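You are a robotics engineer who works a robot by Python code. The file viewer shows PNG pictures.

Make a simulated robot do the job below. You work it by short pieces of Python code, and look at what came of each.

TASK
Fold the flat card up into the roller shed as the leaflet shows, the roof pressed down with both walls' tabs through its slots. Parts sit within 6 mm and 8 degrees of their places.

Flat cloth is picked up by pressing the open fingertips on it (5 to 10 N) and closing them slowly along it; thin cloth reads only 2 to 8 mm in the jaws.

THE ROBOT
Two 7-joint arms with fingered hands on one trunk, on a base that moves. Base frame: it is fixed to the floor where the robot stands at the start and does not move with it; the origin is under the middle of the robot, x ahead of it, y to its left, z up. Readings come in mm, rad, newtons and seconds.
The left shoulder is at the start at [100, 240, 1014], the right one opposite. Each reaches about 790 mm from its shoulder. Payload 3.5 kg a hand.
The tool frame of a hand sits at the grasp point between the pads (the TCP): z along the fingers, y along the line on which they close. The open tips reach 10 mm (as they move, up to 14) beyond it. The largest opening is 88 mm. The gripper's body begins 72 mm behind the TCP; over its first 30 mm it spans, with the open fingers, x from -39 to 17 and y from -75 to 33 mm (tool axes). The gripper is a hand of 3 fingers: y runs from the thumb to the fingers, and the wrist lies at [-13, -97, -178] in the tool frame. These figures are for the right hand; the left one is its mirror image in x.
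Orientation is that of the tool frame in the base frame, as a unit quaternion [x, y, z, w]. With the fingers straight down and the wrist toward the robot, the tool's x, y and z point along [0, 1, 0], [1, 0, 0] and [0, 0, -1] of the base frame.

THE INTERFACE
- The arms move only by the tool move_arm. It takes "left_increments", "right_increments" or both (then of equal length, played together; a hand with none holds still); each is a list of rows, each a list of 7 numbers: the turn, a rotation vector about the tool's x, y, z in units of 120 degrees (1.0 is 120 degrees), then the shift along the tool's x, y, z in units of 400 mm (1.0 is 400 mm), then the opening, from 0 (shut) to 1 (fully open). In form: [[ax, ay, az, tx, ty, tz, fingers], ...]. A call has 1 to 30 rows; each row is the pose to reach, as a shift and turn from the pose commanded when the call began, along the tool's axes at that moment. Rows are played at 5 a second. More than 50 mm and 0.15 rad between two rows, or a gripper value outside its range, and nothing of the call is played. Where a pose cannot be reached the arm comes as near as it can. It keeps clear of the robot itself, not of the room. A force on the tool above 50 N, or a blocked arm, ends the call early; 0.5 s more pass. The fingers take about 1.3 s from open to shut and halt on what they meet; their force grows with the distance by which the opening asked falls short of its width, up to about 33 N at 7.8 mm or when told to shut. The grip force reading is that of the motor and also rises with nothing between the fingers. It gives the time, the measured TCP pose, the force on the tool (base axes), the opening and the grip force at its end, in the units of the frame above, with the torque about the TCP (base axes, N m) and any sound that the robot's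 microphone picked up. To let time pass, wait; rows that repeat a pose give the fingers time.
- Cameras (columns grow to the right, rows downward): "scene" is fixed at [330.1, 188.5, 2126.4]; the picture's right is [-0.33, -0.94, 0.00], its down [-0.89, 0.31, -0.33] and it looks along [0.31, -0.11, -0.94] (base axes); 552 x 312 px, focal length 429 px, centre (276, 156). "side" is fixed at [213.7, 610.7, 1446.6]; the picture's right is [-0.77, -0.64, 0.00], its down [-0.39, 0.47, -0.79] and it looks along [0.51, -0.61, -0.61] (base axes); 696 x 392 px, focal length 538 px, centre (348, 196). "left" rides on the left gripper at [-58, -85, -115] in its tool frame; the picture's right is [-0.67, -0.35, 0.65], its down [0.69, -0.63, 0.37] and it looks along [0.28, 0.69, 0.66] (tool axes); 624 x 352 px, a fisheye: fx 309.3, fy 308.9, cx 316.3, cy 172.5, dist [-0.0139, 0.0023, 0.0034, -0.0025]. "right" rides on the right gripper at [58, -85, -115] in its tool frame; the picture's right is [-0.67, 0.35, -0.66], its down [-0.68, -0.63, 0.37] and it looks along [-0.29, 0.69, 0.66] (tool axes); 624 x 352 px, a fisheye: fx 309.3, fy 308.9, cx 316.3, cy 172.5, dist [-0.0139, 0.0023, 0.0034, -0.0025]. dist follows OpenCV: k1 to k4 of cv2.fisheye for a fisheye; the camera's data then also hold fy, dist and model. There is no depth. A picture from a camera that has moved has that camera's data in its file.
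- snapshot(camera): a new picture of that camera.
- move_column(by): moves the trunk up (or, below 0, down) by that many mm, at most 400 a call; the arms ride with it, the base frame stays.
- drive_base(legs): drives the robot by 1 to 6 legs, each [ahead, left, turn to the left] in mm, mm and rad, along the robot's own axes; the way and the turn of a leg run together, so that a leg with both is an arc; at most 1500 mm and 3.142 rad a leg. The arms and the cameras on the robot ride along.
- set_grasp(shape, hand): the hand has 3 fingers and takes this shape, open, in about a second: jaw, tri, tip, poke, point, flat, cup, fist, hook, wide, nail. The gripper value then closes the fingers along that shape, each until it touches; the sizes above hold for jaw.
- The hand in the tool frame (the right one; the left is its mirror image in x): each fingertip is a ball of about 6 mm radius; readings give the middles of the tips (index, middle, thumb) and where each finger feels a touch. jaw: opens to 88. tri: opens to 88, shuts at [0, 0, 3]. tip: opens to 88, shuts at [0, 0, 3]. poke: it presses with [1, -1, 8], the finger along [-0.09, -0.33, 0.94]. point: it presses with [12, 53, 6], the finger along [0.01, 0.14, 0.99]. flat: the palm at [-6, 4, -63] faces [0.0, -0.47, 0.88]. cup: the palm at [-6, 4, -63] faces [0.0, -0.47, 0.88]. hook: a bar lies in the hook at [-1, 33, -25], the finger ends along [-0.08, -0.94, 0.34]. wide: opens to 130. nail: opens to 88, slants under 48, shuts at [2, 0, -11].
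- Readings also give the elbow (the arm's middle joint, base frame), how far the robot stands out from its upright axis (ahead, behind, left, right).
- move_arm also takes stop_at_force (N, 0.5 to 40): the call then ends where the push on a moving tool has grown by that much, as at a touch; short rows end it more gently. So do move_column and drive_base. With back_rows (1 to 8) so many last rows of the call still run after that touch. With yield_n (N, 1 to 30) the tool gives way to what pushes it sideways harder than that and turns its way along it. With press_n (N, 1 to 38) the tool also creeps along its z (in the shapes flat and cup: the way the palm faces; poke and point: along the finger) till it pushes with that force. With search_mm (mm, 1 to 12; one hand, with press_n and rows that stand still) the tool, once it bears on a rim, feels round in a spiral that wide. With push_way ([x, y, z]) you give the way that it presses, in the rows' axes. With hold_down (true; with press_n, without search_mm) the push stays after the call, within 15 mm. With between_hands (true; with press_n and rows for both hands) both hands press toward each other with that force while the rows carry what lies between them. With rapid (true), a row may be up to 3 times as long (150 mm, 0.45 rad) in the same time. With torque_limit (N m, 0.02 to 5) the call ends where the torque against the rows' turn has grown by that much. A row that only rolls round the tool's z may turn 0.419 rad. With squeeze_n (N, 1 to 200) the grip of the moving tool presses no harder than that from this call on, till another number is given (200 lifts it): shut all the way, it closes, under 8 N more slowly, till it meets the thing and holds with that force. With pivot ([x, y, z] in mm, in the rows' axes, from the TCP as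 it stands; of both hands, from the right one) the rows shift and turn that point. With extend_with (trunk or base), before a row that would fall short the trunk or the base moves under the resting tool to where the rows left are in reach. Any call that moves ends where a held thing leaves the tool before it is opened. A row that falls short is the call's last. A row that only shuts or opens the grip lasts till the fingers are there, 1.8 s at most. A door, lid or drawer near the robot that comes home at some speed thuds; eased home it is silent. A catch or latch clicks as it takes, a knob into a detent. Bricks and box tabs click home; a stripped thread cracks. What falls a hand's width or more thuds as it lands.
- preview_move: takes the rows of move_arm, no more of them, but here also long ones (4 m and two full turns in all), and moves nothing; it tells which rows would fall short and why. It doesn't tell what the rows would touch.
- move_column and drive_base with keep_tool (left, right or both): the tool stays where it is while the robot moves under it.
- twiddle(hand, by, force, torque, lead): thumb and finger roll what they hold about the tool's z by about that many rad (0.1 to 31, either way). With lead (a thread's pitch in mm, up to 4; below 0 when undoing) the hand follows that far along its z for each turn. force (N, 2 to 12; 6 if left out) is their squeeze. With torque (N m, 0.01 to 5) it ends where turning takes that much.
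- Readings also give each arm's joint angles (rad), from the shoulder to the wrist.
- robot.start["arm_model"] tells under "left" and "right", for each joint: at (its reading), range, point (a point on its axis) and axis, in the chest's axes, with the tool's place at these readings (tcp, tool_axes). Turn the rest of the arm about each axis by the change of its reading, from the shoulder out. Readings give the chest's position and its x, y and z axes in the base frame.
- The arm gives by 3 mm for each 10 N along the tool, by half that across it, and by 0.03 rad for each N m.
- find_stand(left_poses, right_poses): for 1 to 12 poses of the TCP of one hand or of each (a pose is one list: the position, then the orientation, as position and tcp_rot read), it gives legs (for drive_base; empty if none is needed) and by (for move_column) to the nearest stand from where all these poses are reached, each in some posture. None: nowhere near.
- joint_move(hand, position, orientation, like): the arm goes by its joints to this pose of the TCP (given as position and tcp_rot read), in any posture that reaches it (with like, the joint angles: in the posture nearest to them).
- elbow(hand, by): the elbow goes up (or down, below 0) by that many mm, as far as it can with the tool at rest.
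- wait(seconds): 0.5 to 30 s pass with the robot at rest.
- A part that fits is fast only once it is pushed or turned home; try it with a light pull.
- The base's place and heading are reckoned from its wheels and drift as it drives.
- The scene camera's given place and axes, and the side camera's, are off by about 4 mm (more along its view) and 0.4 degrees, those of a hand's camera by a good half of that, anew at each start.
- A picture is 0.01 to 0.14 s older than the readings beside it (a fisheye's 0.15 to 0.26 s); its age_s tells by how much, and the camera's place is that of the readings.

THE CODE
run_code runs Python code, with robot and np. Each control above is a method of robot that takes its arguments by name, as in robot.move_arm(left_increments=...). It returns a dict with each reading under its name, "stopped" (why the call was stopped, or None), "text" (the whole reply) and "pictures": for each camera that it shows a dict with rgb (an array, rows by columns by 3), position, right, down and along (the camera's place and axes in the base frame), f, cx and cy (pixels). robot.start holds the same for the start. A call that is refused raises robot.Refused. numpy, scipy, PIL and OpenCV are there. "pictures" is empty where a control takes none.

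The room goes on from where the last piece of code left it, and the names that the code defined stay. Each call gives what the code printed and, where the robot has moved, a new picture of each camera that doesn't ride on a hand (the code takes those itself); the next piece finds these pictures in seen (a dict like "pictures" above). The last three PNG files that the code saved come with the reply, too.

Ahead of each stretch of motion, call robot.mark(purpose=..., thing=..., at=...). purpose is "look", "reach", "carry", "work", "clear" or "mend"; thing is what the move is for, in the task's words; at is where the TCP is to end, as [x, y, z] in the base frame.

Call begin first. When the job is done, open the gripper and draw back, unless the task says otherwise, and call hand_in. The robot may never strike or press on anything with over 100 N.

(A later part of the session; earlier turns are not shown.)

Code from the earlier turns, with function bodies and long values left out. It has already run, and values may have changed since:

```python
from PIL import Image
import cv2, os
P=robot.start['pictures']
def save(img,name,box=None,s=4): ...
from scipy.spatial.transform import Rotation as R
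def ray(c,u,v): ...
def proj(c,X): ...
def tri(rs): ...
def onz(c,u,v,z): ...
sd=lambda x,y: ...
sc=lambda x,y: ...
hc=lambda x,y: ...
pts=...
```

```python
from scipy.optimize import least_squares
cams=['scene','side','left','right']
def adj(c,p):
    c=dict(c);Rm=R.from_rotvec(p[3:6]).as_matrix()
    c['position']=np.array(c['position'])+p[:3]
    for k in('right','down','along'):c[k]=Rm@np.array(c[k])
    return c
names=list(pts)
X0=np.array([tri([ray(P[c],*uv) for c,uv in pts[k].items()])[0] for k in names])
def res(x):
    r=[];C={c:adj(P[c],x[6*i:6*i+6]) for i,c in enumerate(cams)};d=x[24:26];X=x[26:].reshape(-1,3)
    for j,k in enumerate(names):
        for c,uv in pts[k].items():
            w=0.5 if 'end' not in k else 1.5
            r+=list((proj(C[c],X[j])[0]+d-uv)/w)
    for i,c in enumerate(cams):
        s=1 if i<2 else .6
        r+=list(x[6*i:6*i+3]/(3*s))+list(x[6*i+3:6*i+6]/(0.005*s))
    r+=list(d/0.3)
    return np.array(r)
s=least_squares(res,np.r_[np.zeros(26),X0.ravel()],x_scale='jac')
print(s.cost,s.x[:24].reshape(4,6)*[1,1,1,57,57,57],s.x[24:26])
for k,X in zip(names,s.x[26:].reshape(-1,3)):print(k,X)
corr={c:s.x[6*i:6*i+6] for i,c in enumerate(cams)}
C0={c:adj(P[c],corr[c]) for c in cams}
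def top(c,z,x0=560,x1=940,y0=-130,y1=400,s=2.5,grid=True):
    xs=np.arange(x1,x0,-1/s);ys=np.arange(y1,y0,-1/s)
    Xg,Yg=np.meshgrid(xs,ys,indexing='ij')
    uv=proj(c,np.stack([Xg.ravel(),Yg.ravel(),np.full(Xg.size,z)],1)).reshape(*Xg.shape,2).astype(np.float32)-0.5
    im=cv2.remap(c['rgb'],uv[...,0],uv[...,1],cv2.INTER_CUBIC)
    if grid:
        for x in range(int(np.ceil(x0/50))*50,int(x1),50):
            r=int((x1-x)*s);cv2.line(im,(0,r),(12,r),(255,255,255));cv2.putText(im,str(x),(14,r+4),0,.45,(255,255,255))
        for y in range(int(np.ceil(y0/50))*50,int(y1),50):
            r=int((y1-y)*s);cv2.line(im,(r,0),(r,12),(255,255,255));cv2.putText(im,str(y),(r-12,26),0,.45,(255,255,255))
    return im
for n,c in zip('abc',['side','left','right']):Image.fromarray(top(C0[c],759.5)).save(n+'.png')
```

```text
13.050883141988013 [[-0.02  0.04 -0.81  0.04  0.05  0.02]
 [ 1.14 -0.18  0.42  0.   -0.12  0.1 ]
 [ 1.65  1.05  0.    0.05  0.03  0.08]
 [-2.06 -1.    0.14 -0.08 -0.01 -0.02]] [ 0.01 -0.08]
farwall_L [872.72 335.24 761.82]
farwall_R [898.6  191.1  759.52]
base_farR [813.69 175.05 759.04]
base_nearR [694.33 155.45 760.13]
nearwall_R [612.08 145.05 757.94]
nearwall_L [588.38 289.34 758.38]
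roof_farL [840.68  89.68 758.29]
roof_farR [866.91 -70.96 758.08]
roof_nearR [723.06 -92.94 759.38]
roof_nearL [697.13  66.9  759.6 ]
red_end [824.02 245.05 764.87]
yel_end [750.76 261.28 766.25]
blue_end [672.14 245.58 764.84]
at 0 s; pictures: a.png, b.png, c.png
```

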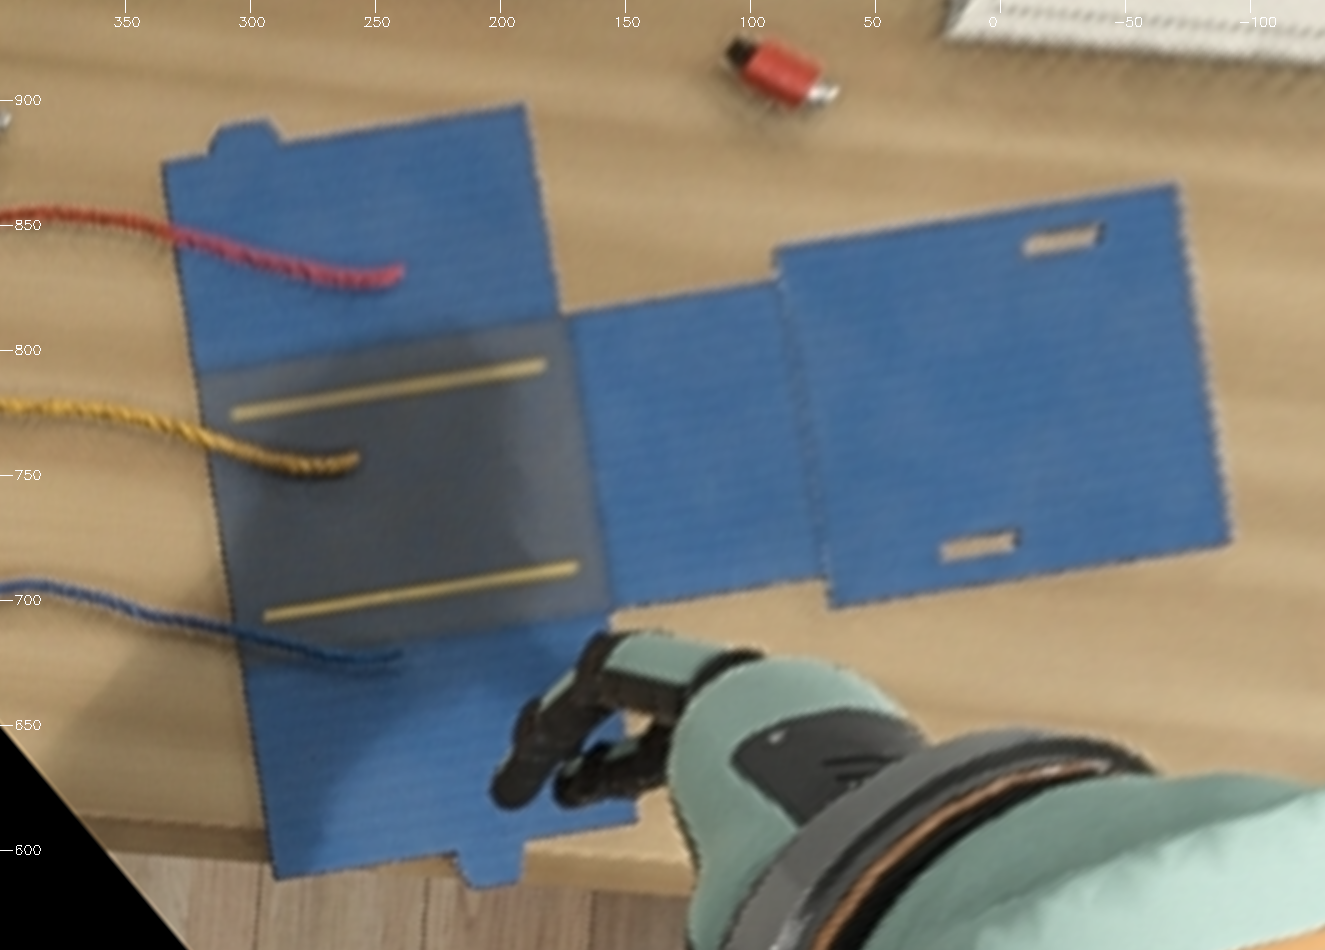

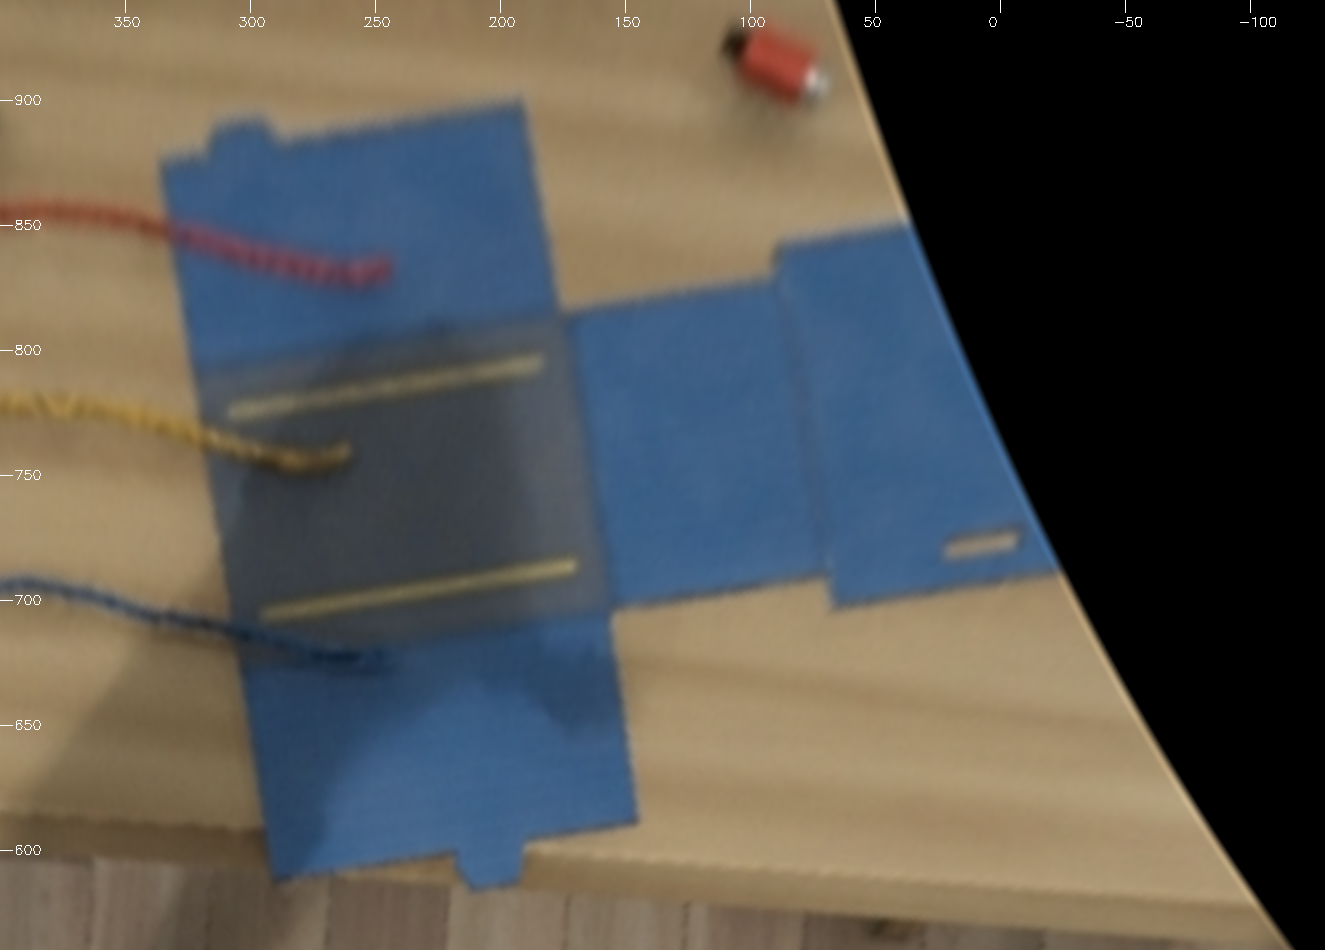

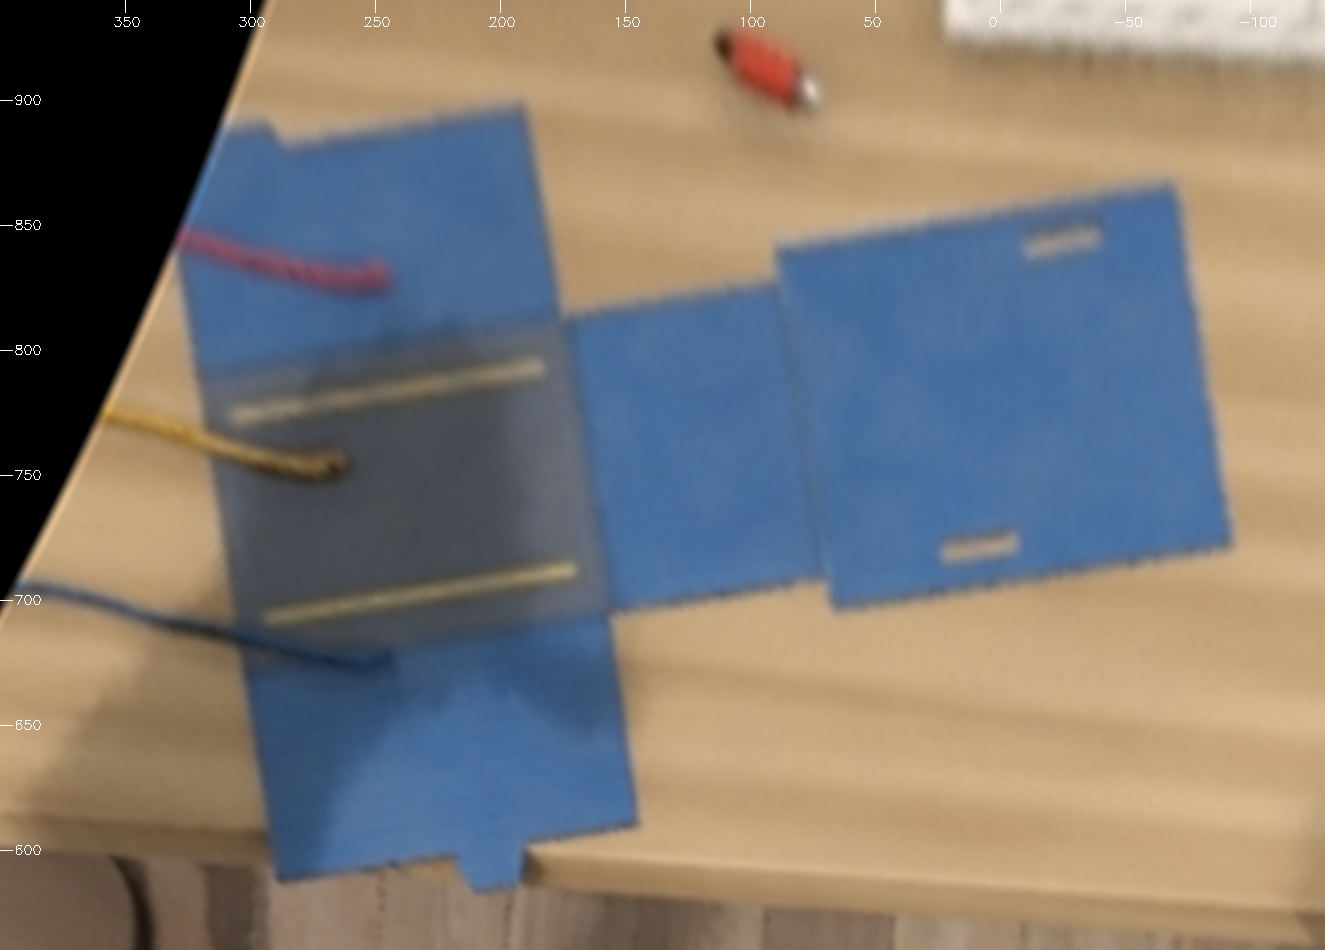

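```python
AM=robot.start['arm_model']
def fk_chest(h,q):
    m=AM[h];Rm=np.eye(3);t=np.zeros(3);js=[]
    for i in range(7):
        ax=np.array(m['axis'][i]);p=np.array(m['point'][i])
        js.append(Rm@p+t)
        Ri=R.from_rotvec(ax/np.linalg.norm(ax)*(q[i]-m['at'][i])).as_matrix()
        t=t+Rm@(p-Ri@p);Rm=Rm@Ri
    return Rm@np.array(m['tcp'])+t,Rm@np.array(m['tool_axes']).T,np.array(js)
def chest_of(r):return np.array(r['chest position']),np.array(r['chest axes']).T
def ik(h,p,Rt,ch,q0,w=0.02):
    cp,cR=ch;pl=cR.T@(p-cp);Rl=cR.T@Rt;rg=np.array(AM[h]['range'])
    def f(q):
        t,Rm,_=fk_chest(h,q)
        return np.r_[(t-pl)/100,R.from_matrix(Rm@Rl.T).as_rotvec(),w*(q-q0)]
    s=least_squares(f,np.clip(q0,rg[:,0]+.03,rg[:,1]-.03),bounds=(rg[:,0]+.02,rg[:,1]-.02))
    js=fk_chest(h,s.x)[2]@cR.T+cp
    return s.x,np.linalg.norm(s.fun[:3])*100,np.degrees(np.linalg.norm(s.fun[3:6])),js
O=np.array([754.,165.2,759.]);ang=np.radians(9.4)
def cf(b,a,z=0):return O+np.array([b*np.cos(ang)-a*np.sin(ang),b*np.sin(ang)+a*np.cos(ang),z])
Rdown=np.array([[0,1,0],[1,0,0],[0,0,-1.]]).T
def ori(yaw,pitch=0,roll=0):
    # yaw (deg, from card's b axis) of the tool's y; pitch>0: fingers point forward
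    return R.from_euler('z',ang+np.radians(yaw)).as_matrix()@R.from_euler('y',-np.radians(pitch)).as_matrix()@R.from_euler('x',np.radians(roll)).as_matrix()@Rdown
RP=[(cf(-140,63,0),ori(20,15)),(cf(-100,63,75),ori(20,10)),(cf(-15,55,75),ori(20,0)),(cf(125,30,5),ori(15,-8)),(cf(15,30,75),ori(15,0)),(cf(0,-230,5),ori(80,10)),(cf(0,-160,175),ori(80,10)),(cf(0,20,245),ori(80,10)),(cf(0,100,100),ori(60,10))]
LP=[(cf(-10,118,8),ori(-90,35))]
pl=lambda L:[list(p)+list(R.from_matrix(m).as_quat()) for p,m in L]
print(robot.find_stand(left_poses=pl(LP),right_poses=pl(RP))['text'])
cp0,cR0=chest_of(robot.start)
for dx,dy,dth in[(230,170,0),(260,170,0),(240,130,15),(240,100,25)]:
    Rz=R.from_euler('z',dth,degrees=True).as_matrix();ch=(Rz@cp0+[dx,dy,0],Rz@cR0)
    print(dx,dy,dth)
    for h,L in(('right',RP),('left',LP)):
        q=np.array(AM[h]['at'])
        for p,m in L:
            q,e,ea,js=ik(h,p,m,ch,q);print(' ',h,q,round(e,1),round(ea,1),js[3].round(),js[5].round())
```

```text
legs: [[300.0, 150.0, 0.0]]
by: 0.0
230 170 0
  right [ 2.85 -0.15 -2.29  2.32 -2.84  1.16 -0.37] 3.0 8.2 [ 493.  157. 1200.] [482. 155. 913.]
  right [ 2.75  0.38 -2.25  2.34 -2.84  0.95 -0.78] 0.1 0.1 [ 553.   19. 1254.] [541. 138. 993.]
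  right [ 2.79  0.28 -2.48  1.95 -2.49  0.29 -0.79] 0.0 0.1 [ 544.   44. 1252.] [ 652.  158. 1012.]
  right [ 2.12  0.39 -2.06  1.17 -1.59  0.72 -2.48] 0.1 0.2 [ 649.  -19. 1089.] [812. 174. 953.]
  right [ 2.3   0.69 -1.96  1.9  -2.26  0.91 -1.81] 0.0 0.1 [ 626.  -91. 1165.] [ 681.  146. 1012.]
  right [ 2.07  1.12 -2.43  1.44 -2.66 -1.01 -1.79] 0.0 0.1 [ 591. -233. 1112.] [ 803. -188.  922.]
  right [ 2.56  1.13 -2.52  1.61 -2.69 -1.07 -1.41] 0.0 0.0 [ 548. -211. 1215.] [ 792. -119. 1092.]
  right [ 2.73  0.8  -2.37  1.62 -2.59 -0.86 -1.2 ] 0.0 0.0 [ 551. -108. 1264.] [ 762.   59. 1162.]
  right [ 2.46  0.6  -2.19  1.81 -2.74  0.01 -1.34] 0.0 0.1 [ 609.  -58. 1201.] [ 705.  141. 1017.]
  left [ 0.58  0.19  0.21  1.84  2.01 -1.96 -0.37] 0.0 0.1 [448. 455. 734.] [708. 461. 857.]
260 170 0
  right [ 2.95 -0.25 -2.21  2.38 -2.84  1.22 -0.25] 2.5 6.7 [ 488.  180. 1195.] [481. 149. 910.]
  right [ 2.81  0.32 -2.22  2.41 -2.84  1.01 -0.69] 0.1 0.2 [ 564.   41. 1262.] [541. 139. 993.]
  right [ 2.82  0.3  -2.43  2.06 -2.53  0.38 -0.76] 0.0 0.1 [ 565.   42. 1260.] [ 652.  158. 1012.]
  right [ 2.2   0.4  -2.14  1.34 -1.65  0.65 -2.26] 0.1 0.2 [ 673.  -19. 1114.] [812. 174. 953.]
  right [ 2.38  0.67 -2.02  2.01 -2.31  0.9  -1.66] 0.0 0.1 [ 647.  -81. 1185.] [ 681.  146. 1012.]
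  right [ 2.12  1.19 -2.46  1.59 -2.72 -0.91 -1.84] 0.0 0.1 [ 606. -248. 1123.] [ 803. -188.  922.]
  right [ 2.63  1.2  -2.55  1.75 -2.77 -0.99 -1.4 ] 0.0 0.0 [ 558. -227. 1221.] [ 792. -119. 1092.]
  right [ 2.78  0.85 -2.36  1.76 -2.64 -0.77 -1.2 ] 0.0 0.0 [ 567. -121. 1273.] [ 762.   58. 1162.]
  right [ 2.48  0.62 -2.16  1.93 -2.83  0.12 -1.29] 0.0 0.1 [ 634.  -63. 1207.] [ 705.  141. 1017.]
  left [ 0.49  0.19  0.2   1.95  2.02 -1.95 -0.34] 0.0 0.1 [452. 459. 726.] [708. 461. 857.]
240 130 15
  right [ 2.9  -0.26 -2.35  2.45 -2.84  1.25 -0.06] 1.4 3.5 [ 471.  201. 1186.] [483. 136. 906.]
  right [ 2.9   0.28 -2.42  2.48 -2.84  0.98 -0.42] 0.0 0.1 [ 544.   87. 1275.] [541. 138. 992.]
  right [ 2.78  0.47 -2.55  2.16 -2.51  0.51 -0.81] 0.0 0.1 [ 597.   36. 1266.] [ 652.  158. 1012.]
  right [ 2.27  0.61 -2.36  1.51 -1.71  0.54 -1.99] 0.1 0.2 [ 696.   -5. 1145.] [812. 174. 953.]
  right [ 2.48  0.82 -2.25  2.12 -2.36  0.88 -1.45] 0.0 0.1 [ 667.  -61. 1211.] [ 681.  146. 1012.]
  right [ 2.15  1.55 -2.55  1.74 -2.84 -0.84 -1.83] 0.7 1.3 [ 618. -273. 1121.] [ 805. -191.  919.]
  right [ 2.59  1.55 -2.55  1.74 -2.84 -1.19 -1.24] 6.0 12.2 [ 597. -265. 1174.] [ 831. -134. 1070.]
  right [ 2.88  1.09 -2.52  1.9  -2.84 -0.65 -1.06] 0.0 0.0 [ 595. -148. 1271.] [ 762.   59. 1162.]
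  right [ 2.49  0.84 -2.28  2.05 -2.84  0.25 -1.32] 0.0 0.1 [ 666.  -66. 1213.] [ 705.  141. 1017.]
  left [-1.13  2.55  1.06  2.01  0.96  0.28  0.23] 74.7 22.2 [ 431.  620. 1102.] [599. 466. 928.]
240 100 25
  right [ 2.93 -0.33 -2.41  2.49 -2.82  1.19  0.17] 1.8 1.3 [ 437.  216. 1174.] [488. 130. 905.]
  right [ 2.95  0.27 -2.49  2.49 -2.66  0.89 -0.38] 4.2 3.6 [ 536.  109. 1281.] [545. 153. 997.]
  right [ 2.73  0.68 -2.55  2.26 -2.48  0.7  -0.97] 0.0 0.0 [ 642.   16. 1261.] [ 652.  158. 1012.]
  right [ 2.33  0.73 -2.51  1.66 -1.84  0.49 -1.74] 0.1 0.1 [ 715.    8. 1166.] [812. 174. 953.]
  right [ 2.58  0.9  -2.42  2.22 -2.41  0.88 -1.29] 0.0 0.1 [ 684.  -42. 1229.] [ 681.  146. 1012.]
  right [ 2.09  1.82 -2.55  1.78 -2.84 -0.91 -1.86] 4.5 7.4 [ 628. -292. 1104.] [ 813. -206.  901.]
  right [ 0.37  2.34 -0.35  2.   -2.84 -0.9  -1.31] 0.1 0.1 [ 570. -258. 1212.] [ 791. -119. 1092.]
  right [-0.09  2.55  0.45  1.91 -2.84 -0.67 -0.98] 1.2 3.3 [ 604. -171. 1242.] [ 766.   49. 1155.]
  right [-1.13  2.55  1.39  2.05 -2.3   0.53 -2.29] 8.1 4.6 [ 700. -148. 1110.] [ 708.  121. 1010.]
  left [-1.13  2.55  1.14  2.06  1.01  0.22  0.16] 121.7 29.8 [ 344.  615. 1104.] [537. 472. 945.]
at 0 s; pictures: scene, side
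```

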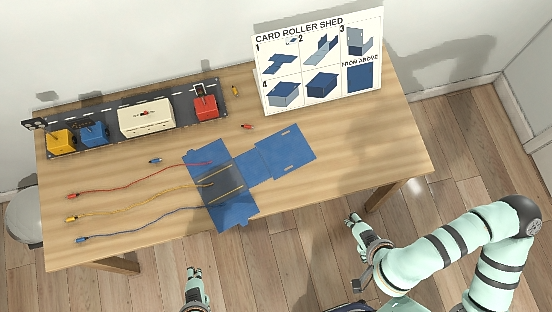

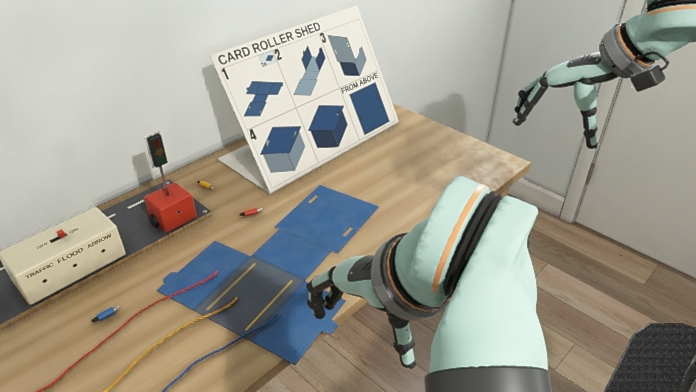

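```python
rng=np.random.default_rng(0)
def margin(h,q):
    rg=np.array(AM[h]['range']);return np.minimum(q-rg[:,0],rg[:,1]-q).min()
def ikc(h,p,Rt,ch,q0,elb=None,w=0.01):
    cp,cR=ch;pl_=cR.T@(p-cp);Rl=cR.T@Rt;rg=np.array(AM[h]['range'])
    def f(q):
        t,Rm,js=fk_chest(h,q)
        m=np.minimum(q-rg[:,0],rg[:,1]-q)
        return np.r_[(t-pl_)/100,R.from_matrix(Rm@Rl.T).as_rotvec(),w*(q-q0),0.1*np.maximum(0,0.5-m)]
    s=least_squares(f,np.clip(q0,rg[:,0]+.03,rg[:,1]-.03),bounds=(rg[:,0]+.02,rg[:,1]-.02),max_nfev=60)
    js=fk_chest(h,s.x)[2]@cR.T+cp
    return s.x,np.linalg.norm(s.fun[:3])*100,np.degrees(np.linalg.norm(s.fun[3:6])),js
ch=(cp0+[245,160,0],cR0)
for h,L in(('right',RP),('left',LP)):
    rg=np.array(AM[h]['range']);seen_=[]
    for t in range(14):
        q=rng.uniform(rg[:,0],rg[:,1]);q,e,ea,js=ikc(h,*L[0],ch,q)
        if e>2 or ea>2:continue
        out=[];q1=q.copy();el=js[3]
        for p,m in L[1:]:
            q,e,ea,js=ikc(h,p,m,ch,q);out.append((round(margin(h,q),2),round(e+ea)))
        print(h,q1,el.round(),round(margin(h,q1),2),[(float(a),b) for a,b in out])
```

```text
right [ 1.63  0.5  -1.67  2.42  0.92 -2.05  2.51] [663. -99. 958.] 0.1 [(0.15, 0), (0.52, 0), (0.72, 0), (0.59, 0), (0.55, 0), (0.45, 0), (0.7, 0), (0.65, 0)]
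right [ 0.38  0.03 -0.89  2.39  0.28 -1.92  0.97] [384. -59. 712.] 0.12 [(0.17, 1), (0.5, 0), (0.58, 0), (0.6, 0), (0.5, 0), (0.45, 0), (0.7, 0), (0.64, 0)]
right [ 0.45  0.09 -0.92  2.39  0.33 -1.97  1.09] [407. -73. 715.] 0.12 [(0.16, 0), (0.53, 0), (0.66, 0), (0.59, 0), (0.5, 0), (0.45, 0), (0.7, 0), (0.64, 0)]
right [ 1.04  0.43 -1.26  2.41  0.74 -2.16  1.93] [ 575. -131.  808.] 0.1 [(0.16, 0), (0.53, 0), (0.66, 0), (0.59, 0), (0.5, 0), (0.45, 0), (0.7, 0), (0.64, 0)]
left [ 0.57  0.06  0.35  1.89  2.07 -2.22 -0.25] [457. 409. 728.] 0.46 []
left [ 0.51  0.65 -0.12  1.89  2.1  -1.36 -0.61] [451. 564. 778.] 0.63 []
left [ 1.55  1.34 -1.79  1.92  0.27  0.58  0.63] [ 556.  632. 1031.] 0.59 []
left [ 0.53  0.22  0.22  1.89 -2.38  1.96  1.5 ] [450. 454. 731.] 0.48 []
at 0 s; pictures: none, as the robot has not moved
```

```python
S={}
def show(r,hs=('left','right')):
    global last
    last=r
    print('t',r['t'],'stopped',r['stopped'])
    for h in hs:
        if h+'_position' in r:
            print(' ',h,np.array(r[h+'_position']),'F',np.array(r[h+'_wrist_force']),'T',np.array(r[h+'_wrist_torque']),'w',r[h+'_grip_width'],r[h+'_grip_force'],'q',np.array(r[h+'_joint angles']),'elb',np.array(r[h+'_elbow']).round())
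robot.mark(purpose='reach',thing='flat card',at=[623,120,1083])
r=robot.drive_base(legs=[[220,160,0]]);show(r)
r=robot.set_grasp(shape='nail',hand='right');show(r);print(r['text'])
def snap(c):
    r=robot.snapshot(camera=c);return r['pictures'][c]
L1=snap('left');R1=snap('right')
save(L1['rgb'],'a.png',None,2.4);save(R1['rgb'],'b.png',None,2.4)
```

```text
t 2.5 stopped None
  left [ 638.9  508.4 1031.6] F [0.7 0.3 0.7] T [-0.01 -0.01  0.02] w 87.7 0.0 q [ 0.07  1.7   0.95  2.21  2.29 -1.93  1.39] elb [ 364.  698. 1068.]
  right [ 624.9  120.6 1082.7] F [-0.2 -0.4 -0.9] T [-0.01  0.03  0.02] w 87.5 0.1 q [ 2.52  1.02 -1.25  2.13 -2.08  2.04 -2.15] elb [ 546. -178. 1238.]
t 3.4 stopped None
  left [ 639.3  508.7 1031.2] F [-0.6  0.   0.4] T [-0.03  0.02 -0.01] w 87.7 0.0 q [ 0.07  1.7   0.95  2.21  2.29 -1.93  1.38] elb [ 364.  698. 1068.]
  right [ 625.4  120.9 1082.5] F [-0.7  0.   0.2] T [-0.01  0.02 -0.05] w 82.9 0.0 q [ 2.52  1.02 -1.25  2.13 -2.08  2.04 -2.15] elb [ 545. -179. 1238.]
t: 3.4
left_position: [639.3, 508.7, 1031.2]
left_tcp_rot: [0.71, 0.705, -0.001, 0.0]
left_wrist_force: [-0.6, 0.0, 0.4]
left_wrist_torque: [-0.03, 0.02, -0.01]
left_grip_width: 87.7
left_grip_force: 0.0
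left_shape: jaw
left_fingertips: [[-5.1, 48.4, 1.7], [8.9, 50.9, 3.0], [0.5, -50.0, 1.3]]
left_joint angles: [0.073, 1.7, 0.953, 2.213, 2.292, -1.934, 1.384]
left_elbow: [364.2, 697.6, 1067.5]
right_position: [625.4, 120.9, 1082.5]
right_tcp_rot: [0.709, 0.705, -0.001, 0.0]
right_wrist_force: [-0.7, 0.0, 0.2]
right_wrist_torque: [-0.01, 0.02, -0.05]
right_grip_width: 82.9
right_grip_force: 0.0
right_shape: nail
right_fingertips: [[-0.2, 48.9, 2.6], [-6.8, -4.1, -35.7], [-0.3, -50.1, 1.1]]
right_joint angles: [2.52, 1.021, -1.255, 2.135, -2.084, 2.044, -2.147]
right_elbow: [545.2, -178.6, 1238.0]
trunk travel left (down, up): [-114.0, 341.0]
robot x, y, heading: [223.8, 162.8, -0.01]
stands out: [479.0, 256.0, 604.0, 398.0]
chest position: [287.7, 163.8, 1023.8]
chest axes: [[0.9527, -0.0067, -0.3037], [0.0067, 1.0, -0.0012], [0.3037, -0.0009, 0.9528]]
at 3 s; pictures: scene, side, a.png, b.png
```

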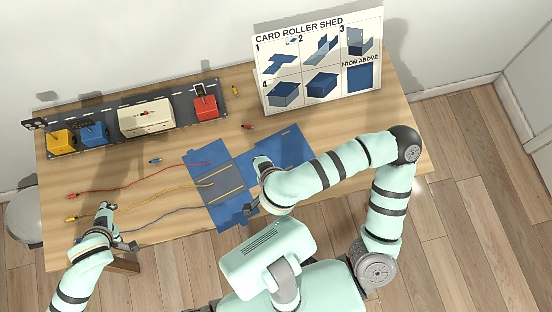

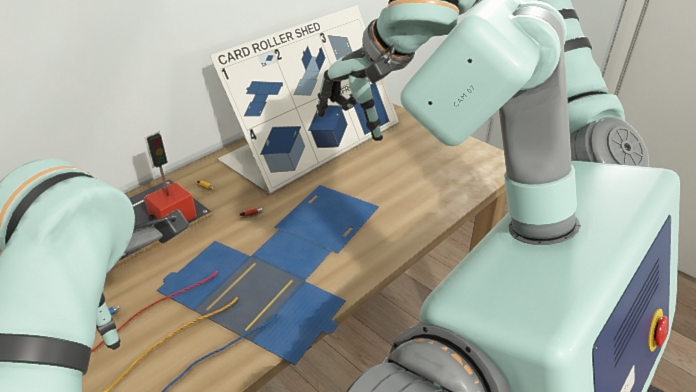

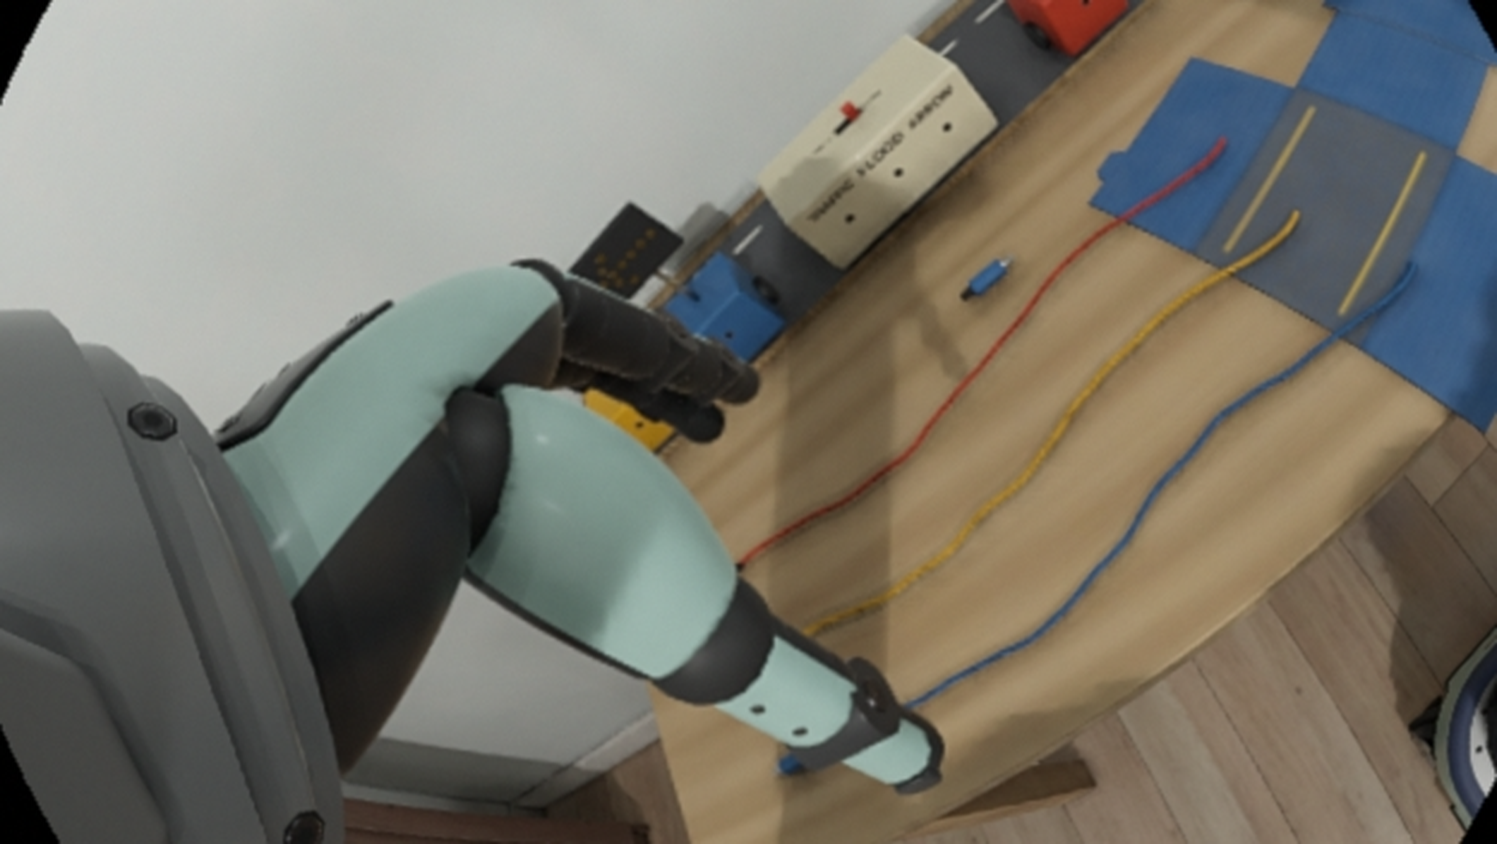

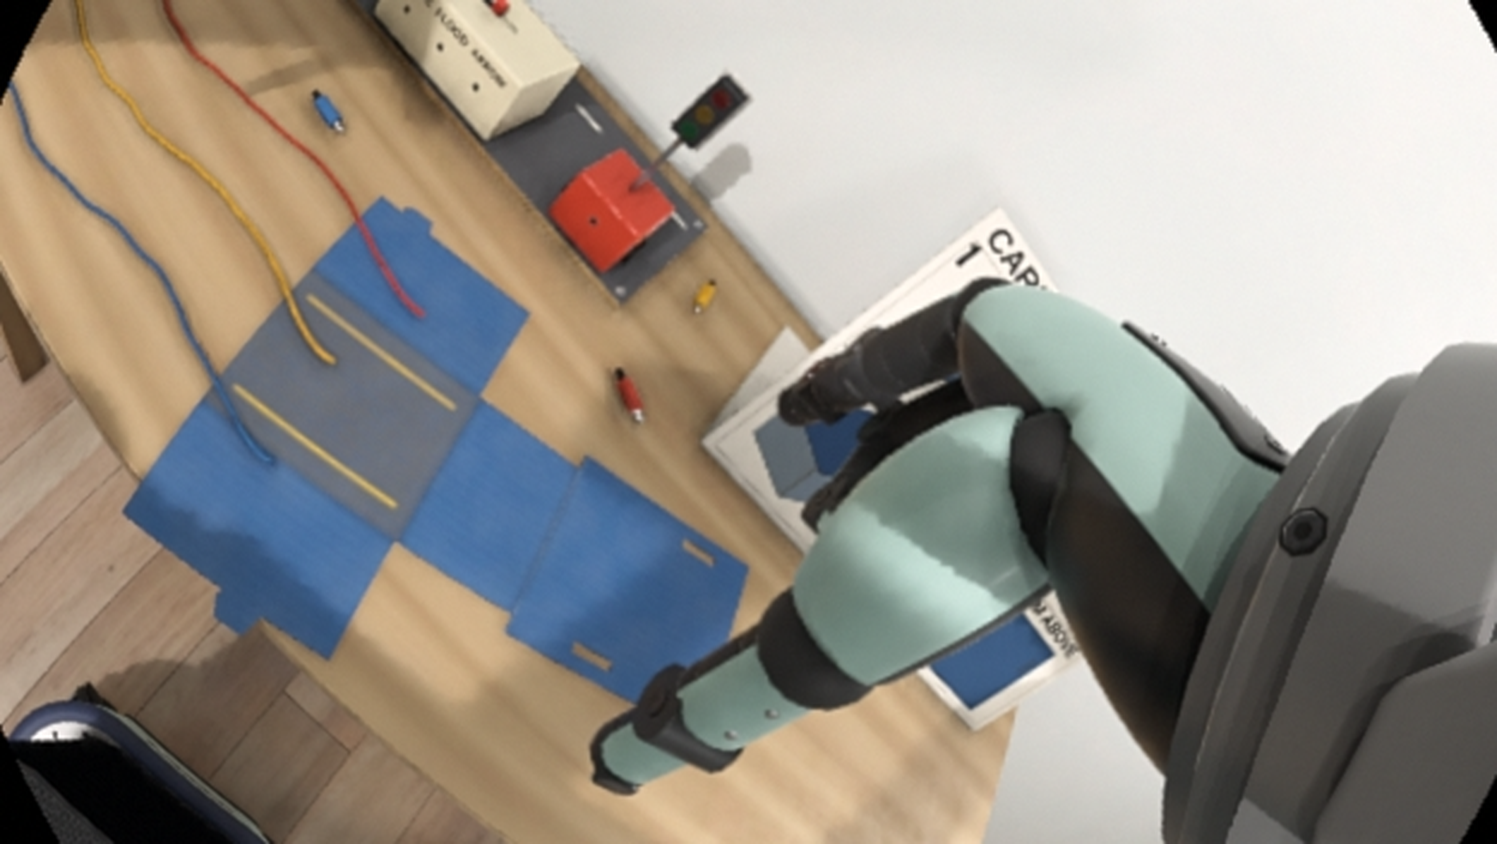

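```python
from scipy.ndimage import map_coordinates, gaussian_filter
# dims: half width, length, wall height, tab height, near tab a, far tab a, back half, hinge2, roof end, roof half
D0=dict(W=60.5,a0=0.5,L=146.5,H=85,T=12,tn=63.5,tf=114.5,tw=14,tt=10,bw=60,h2=87,re=249,rw=73,sb=60.5,sw=3.5,sl=15)
def card_edges(D,an=(0,0,0,0)):
    tn,tf,tb,tr=np.radians(an);E=[]
    def wall(s,t):return lambda r,a:np.array([s*(D['W']+r*np.cos(t)),a,r*np.sin(t)])
    for nm,s,t,ta in(('near',-1,tn,D['tn']),('far',1,tf,D['tf'])):
        w=wall(s,t);H=D['H'];T=D['T']
        pp=[w(0,D['a0']),w(H,D['a0']),w(H,ta-D['tw']),w(H+T,ta-D['tt']),w(H+T,ta+D['tt']),w(H,ta+D['tw']),w(H,D['L']),w(0,D['L'])]
        E+=[(nm,i,pp[i],pp[i+1]) for i in range(7)]
    E.append(('base',0,np.array([-D['W'],D['L'],0]),np.array([D['W'],D['L'],0])))
    bk=lambda b,r:np.array([b,-r*np.cos(tb),r*np.sin(tb)])
    rf=lambda b,r:bk(b,D['h2'])+np.array([0,-r*np.cos(tb+tr),r*np.sin(tb+tr)])
    for s in(-1,1):E.append(('back',s,bk(s*D['bw'],2),bk(s*D['bw'],D['h2'])))
    Lr=D['re']-D['h2'];pp=[rf(-D['bw'],0),rf(-D['rw'],0),rf(-D['rw'],Lr),rf(D['rw'],Lr),rf(D['rw'],0),rf(D['bw'],0)]
    E+=[('roof',i,pp[i],pp[i+1]) for i in range(5)]
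    for s,ta in((-1,D['tn']),(1,D['tf'])):
        pp=[rf(s*D['sb']+i*D['sw'],ta+j*D['sl']) for i,j in((-1,-1),(-1,1),(1,1),(1,-1),(-1,-1))]
        E+=[('slot',s*(i+1),pp[i],pp[i+1]) for i in range(4)]
    return E
def cw(pose,p):
    c,s=np.cos(pose[3]),np.sin(pose[3]);p=np.atleast_2d(p)
    return np.stack([pose[0]+c*p[:,0]-s*p[:,1],pose[1]+s*p[:,0]+c*p[:,1],pose[2]+p[:,2]],1)
def overlay(c,pose,D,an=(0,0,0,0),name='a.png',box=None,s=2.4,extra=[]):
    im=Image.fromarray(c['rgb']);box=box or (0,0,im.width,im.height)
    im=np.array(im.crop(box).resize((int((box[2]-box[0])*s),int((box[3]-box[1])*s)),Image.BICUBIC))
    for _,_,p,q in card_edges(D,an):
        uv=(proj(c,cw(pose,np.linspace(p,q,12)))-box[:2])*s-.5
        cv2.polylines(im,[(uv*16).astype(np.int32)],False,(255,60,60),1,cv2.LINE_AA,4)
    for X in extra:
        uv=(proj(c,X)[0]-box[:2])*s;cv2.circle(im,(int(uv[0]),int(uv[1])),3,(255,255,0),-1)
    Image.fromarray(im).save(name)
def feat(c):
    im=c['rgb'].astype(float);return im[...,0]   # red channel: card dark, wood bright
def find_edges(c,pose,D,an=(0,0,0,0),rng_=4,use=None,thr=12):
    F=gaussian_filter(feat(c),0.6);im=c['rgb'].astype(float);B=gaussian_filter(im[...,2]-im[...,0],.6);out=[]
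    for k,(nm,i,p,q) in enumerate(card_edges(D,an)):
        if use and not use(nm,i):continue
        Ln=np.linalg.norm(q-p);n=max(1,int(Ln/5))
        for t in (np.linspace(3/Ln,1-3/Ln,n) if n>1 else [.5]):
            uv=proj(c,cw(pose,[p+t*(q-p),p+(t+.01)*(q-p)]));d=uv[1]-uv[0];d/=np.linalg.norm(d);nn=np.array([-d[1],d[0]])
            if not(6<uv[0,0]<F.shape[1]-6 and 6<uv[0,1]<F.shape[0]-6):continue
            ss=np.arange(-rng_-1,rng_+1.01,.1);xy=uv[0]+ss[:,None]*nn-.5
            pr=map_coordinates(F,[xy[:,1],xy[:,0]],order=3,prefilter=False);g=np.abs(np.gradient(pr,.1));j=g[10:-10].argmax()+10
            b=map_coordinates(B,[xy[[max(j-25,0),min(j+25,len(ss)-1)],1],xy[[max(j-25,0),min(j+25,len(ss)-1)],0]],order=1)
            if g[j]>thr and b.max()>(25 if nm!='base' else 0) and b.min()<-10 and 10<j<len(ss)-11:out.append((k,t,uv[0]+ss[j]*nn,nn))
    return out
def eres(c,pose,D,an,ob):
    if not ob:return np.zeros(0)
    E=card_edges(D,an);X=np.array([E[k][2]+t*(E[k][3]-E[k][2]) for k,t,_,_ in ob])
    return ((proj(c,cw(pose,X))-np.array([o[2] for o in ob]))*np.array([o[3] for o in ob])).sum(1)
def adjT(c,p):
    # correction fixed to the camera's own axes
    c=dict(c);M=np.stack([c['right'],c['down'],c['along']],1).astype(float)
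    c['position']=np.array(c['position'])+M@p[:3];M=M@R.from_rotvec(p[3:6]).as_matrix()
    c['right'],c['down'],c['along']=M.T;return c
views=[('scene',P['scene'],0),('side',P['side'],0),('left',P['left'],0),('right',P['right'],0),('left',L1,1),('right',R1,1)]
keys=[k for k in D0 if k not in('W',)]
def unpack(x):
    po=x[:4];po1=po+np.array([x[4],x[5],0,x[6]]);cc={c:x[7+6*i:13+6*i] for i,c in enumerate(cams)}
    D=dict(D0);D.update(zip(keys,x[31:]));return [po,po1],cc,D
x=np.r_[754,165.2,759,ang,0,0,0,np.zeros(24),[D0[k] for k in keys]]
for it in range(4):
    po,cc,D=unpack(x);obs=[find_edges(adjT(c,cc[n]),po[s_],D,rng_=[5,3,2,2][it]) for n,c,s_ in views]
    def f(x):
        po,cc,D=unpack(x)
        r=[eres(adjT(c,cc[n]),po[s_],D,(0,0,0,0),ob)/.7 for (n,c,s_),ob in zip(views,obs)]
        for i,c in enumerate(cams):
            s_=1 if i<2 else .6;r+=[cc[c][:3]/(3*s_),cc[c][3:]/(.005*s_)]
        r+=[x[4:7]/[4,4,.01],(x[31:]-[D0[k] for k in keys])/3,[x[31]/1.]]
        return np.concatenate(r)
    s=least_squares(f,x,loss='soft_l1',x_scale='jac');x=s.x
po,cc,D=unpack(x);print([len(o) for o in obs],np.std(s.fun));print(po,np.degrees(po[1][3]));print({k:round(float(v),1) for k,v in D.items()})
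for c in cams:print(c,cc[c]*[1,1,1,57,57,57])
overlay(adjT(R1,cc['right']),po[1],D,name='a.png',box=(40,60,330,300),s=5)
overlay(adjT(L1,cc['left']),po[1],D,name='b.png',box=(430,0,624,200),s=6)
```

```text
[273, 266, 201, 259, 132, 263] 0.40486533999814045
[array([753.88, 167.08, 756.7 ,   0.16]), array([752.57, 165.55, 756.7 ,   0.15])] 8.80251309351144
{'W': 60.5, 'a0': 0.2, 'L': 149.0, 'H': 85.7, 'T': 15.3, 'tn': 62.2, 'tf': 114.8, 'tw': 15.5, 'tt': 9.1, 'bw': 60.8, 'h2': 88.3, 're': 251.3, 'rw': 73.6, 'sb': 67.6, 'sw': 6.1, 'sl': 15.0}
scene [ 1.35  1.15  0.61 -0.11 -0.07 -0.  ]
side [ 0.01 -0.55 -0.86 -0.05 -0.14  0.07]
left [ 0.54 -1.01  0.62 -0.3  -0.15  0.27]
right [-0.46 -0.71 -0.83 -0.33 -0.13 -0.01]
at 3 s; pictures: a.png, b.png
```

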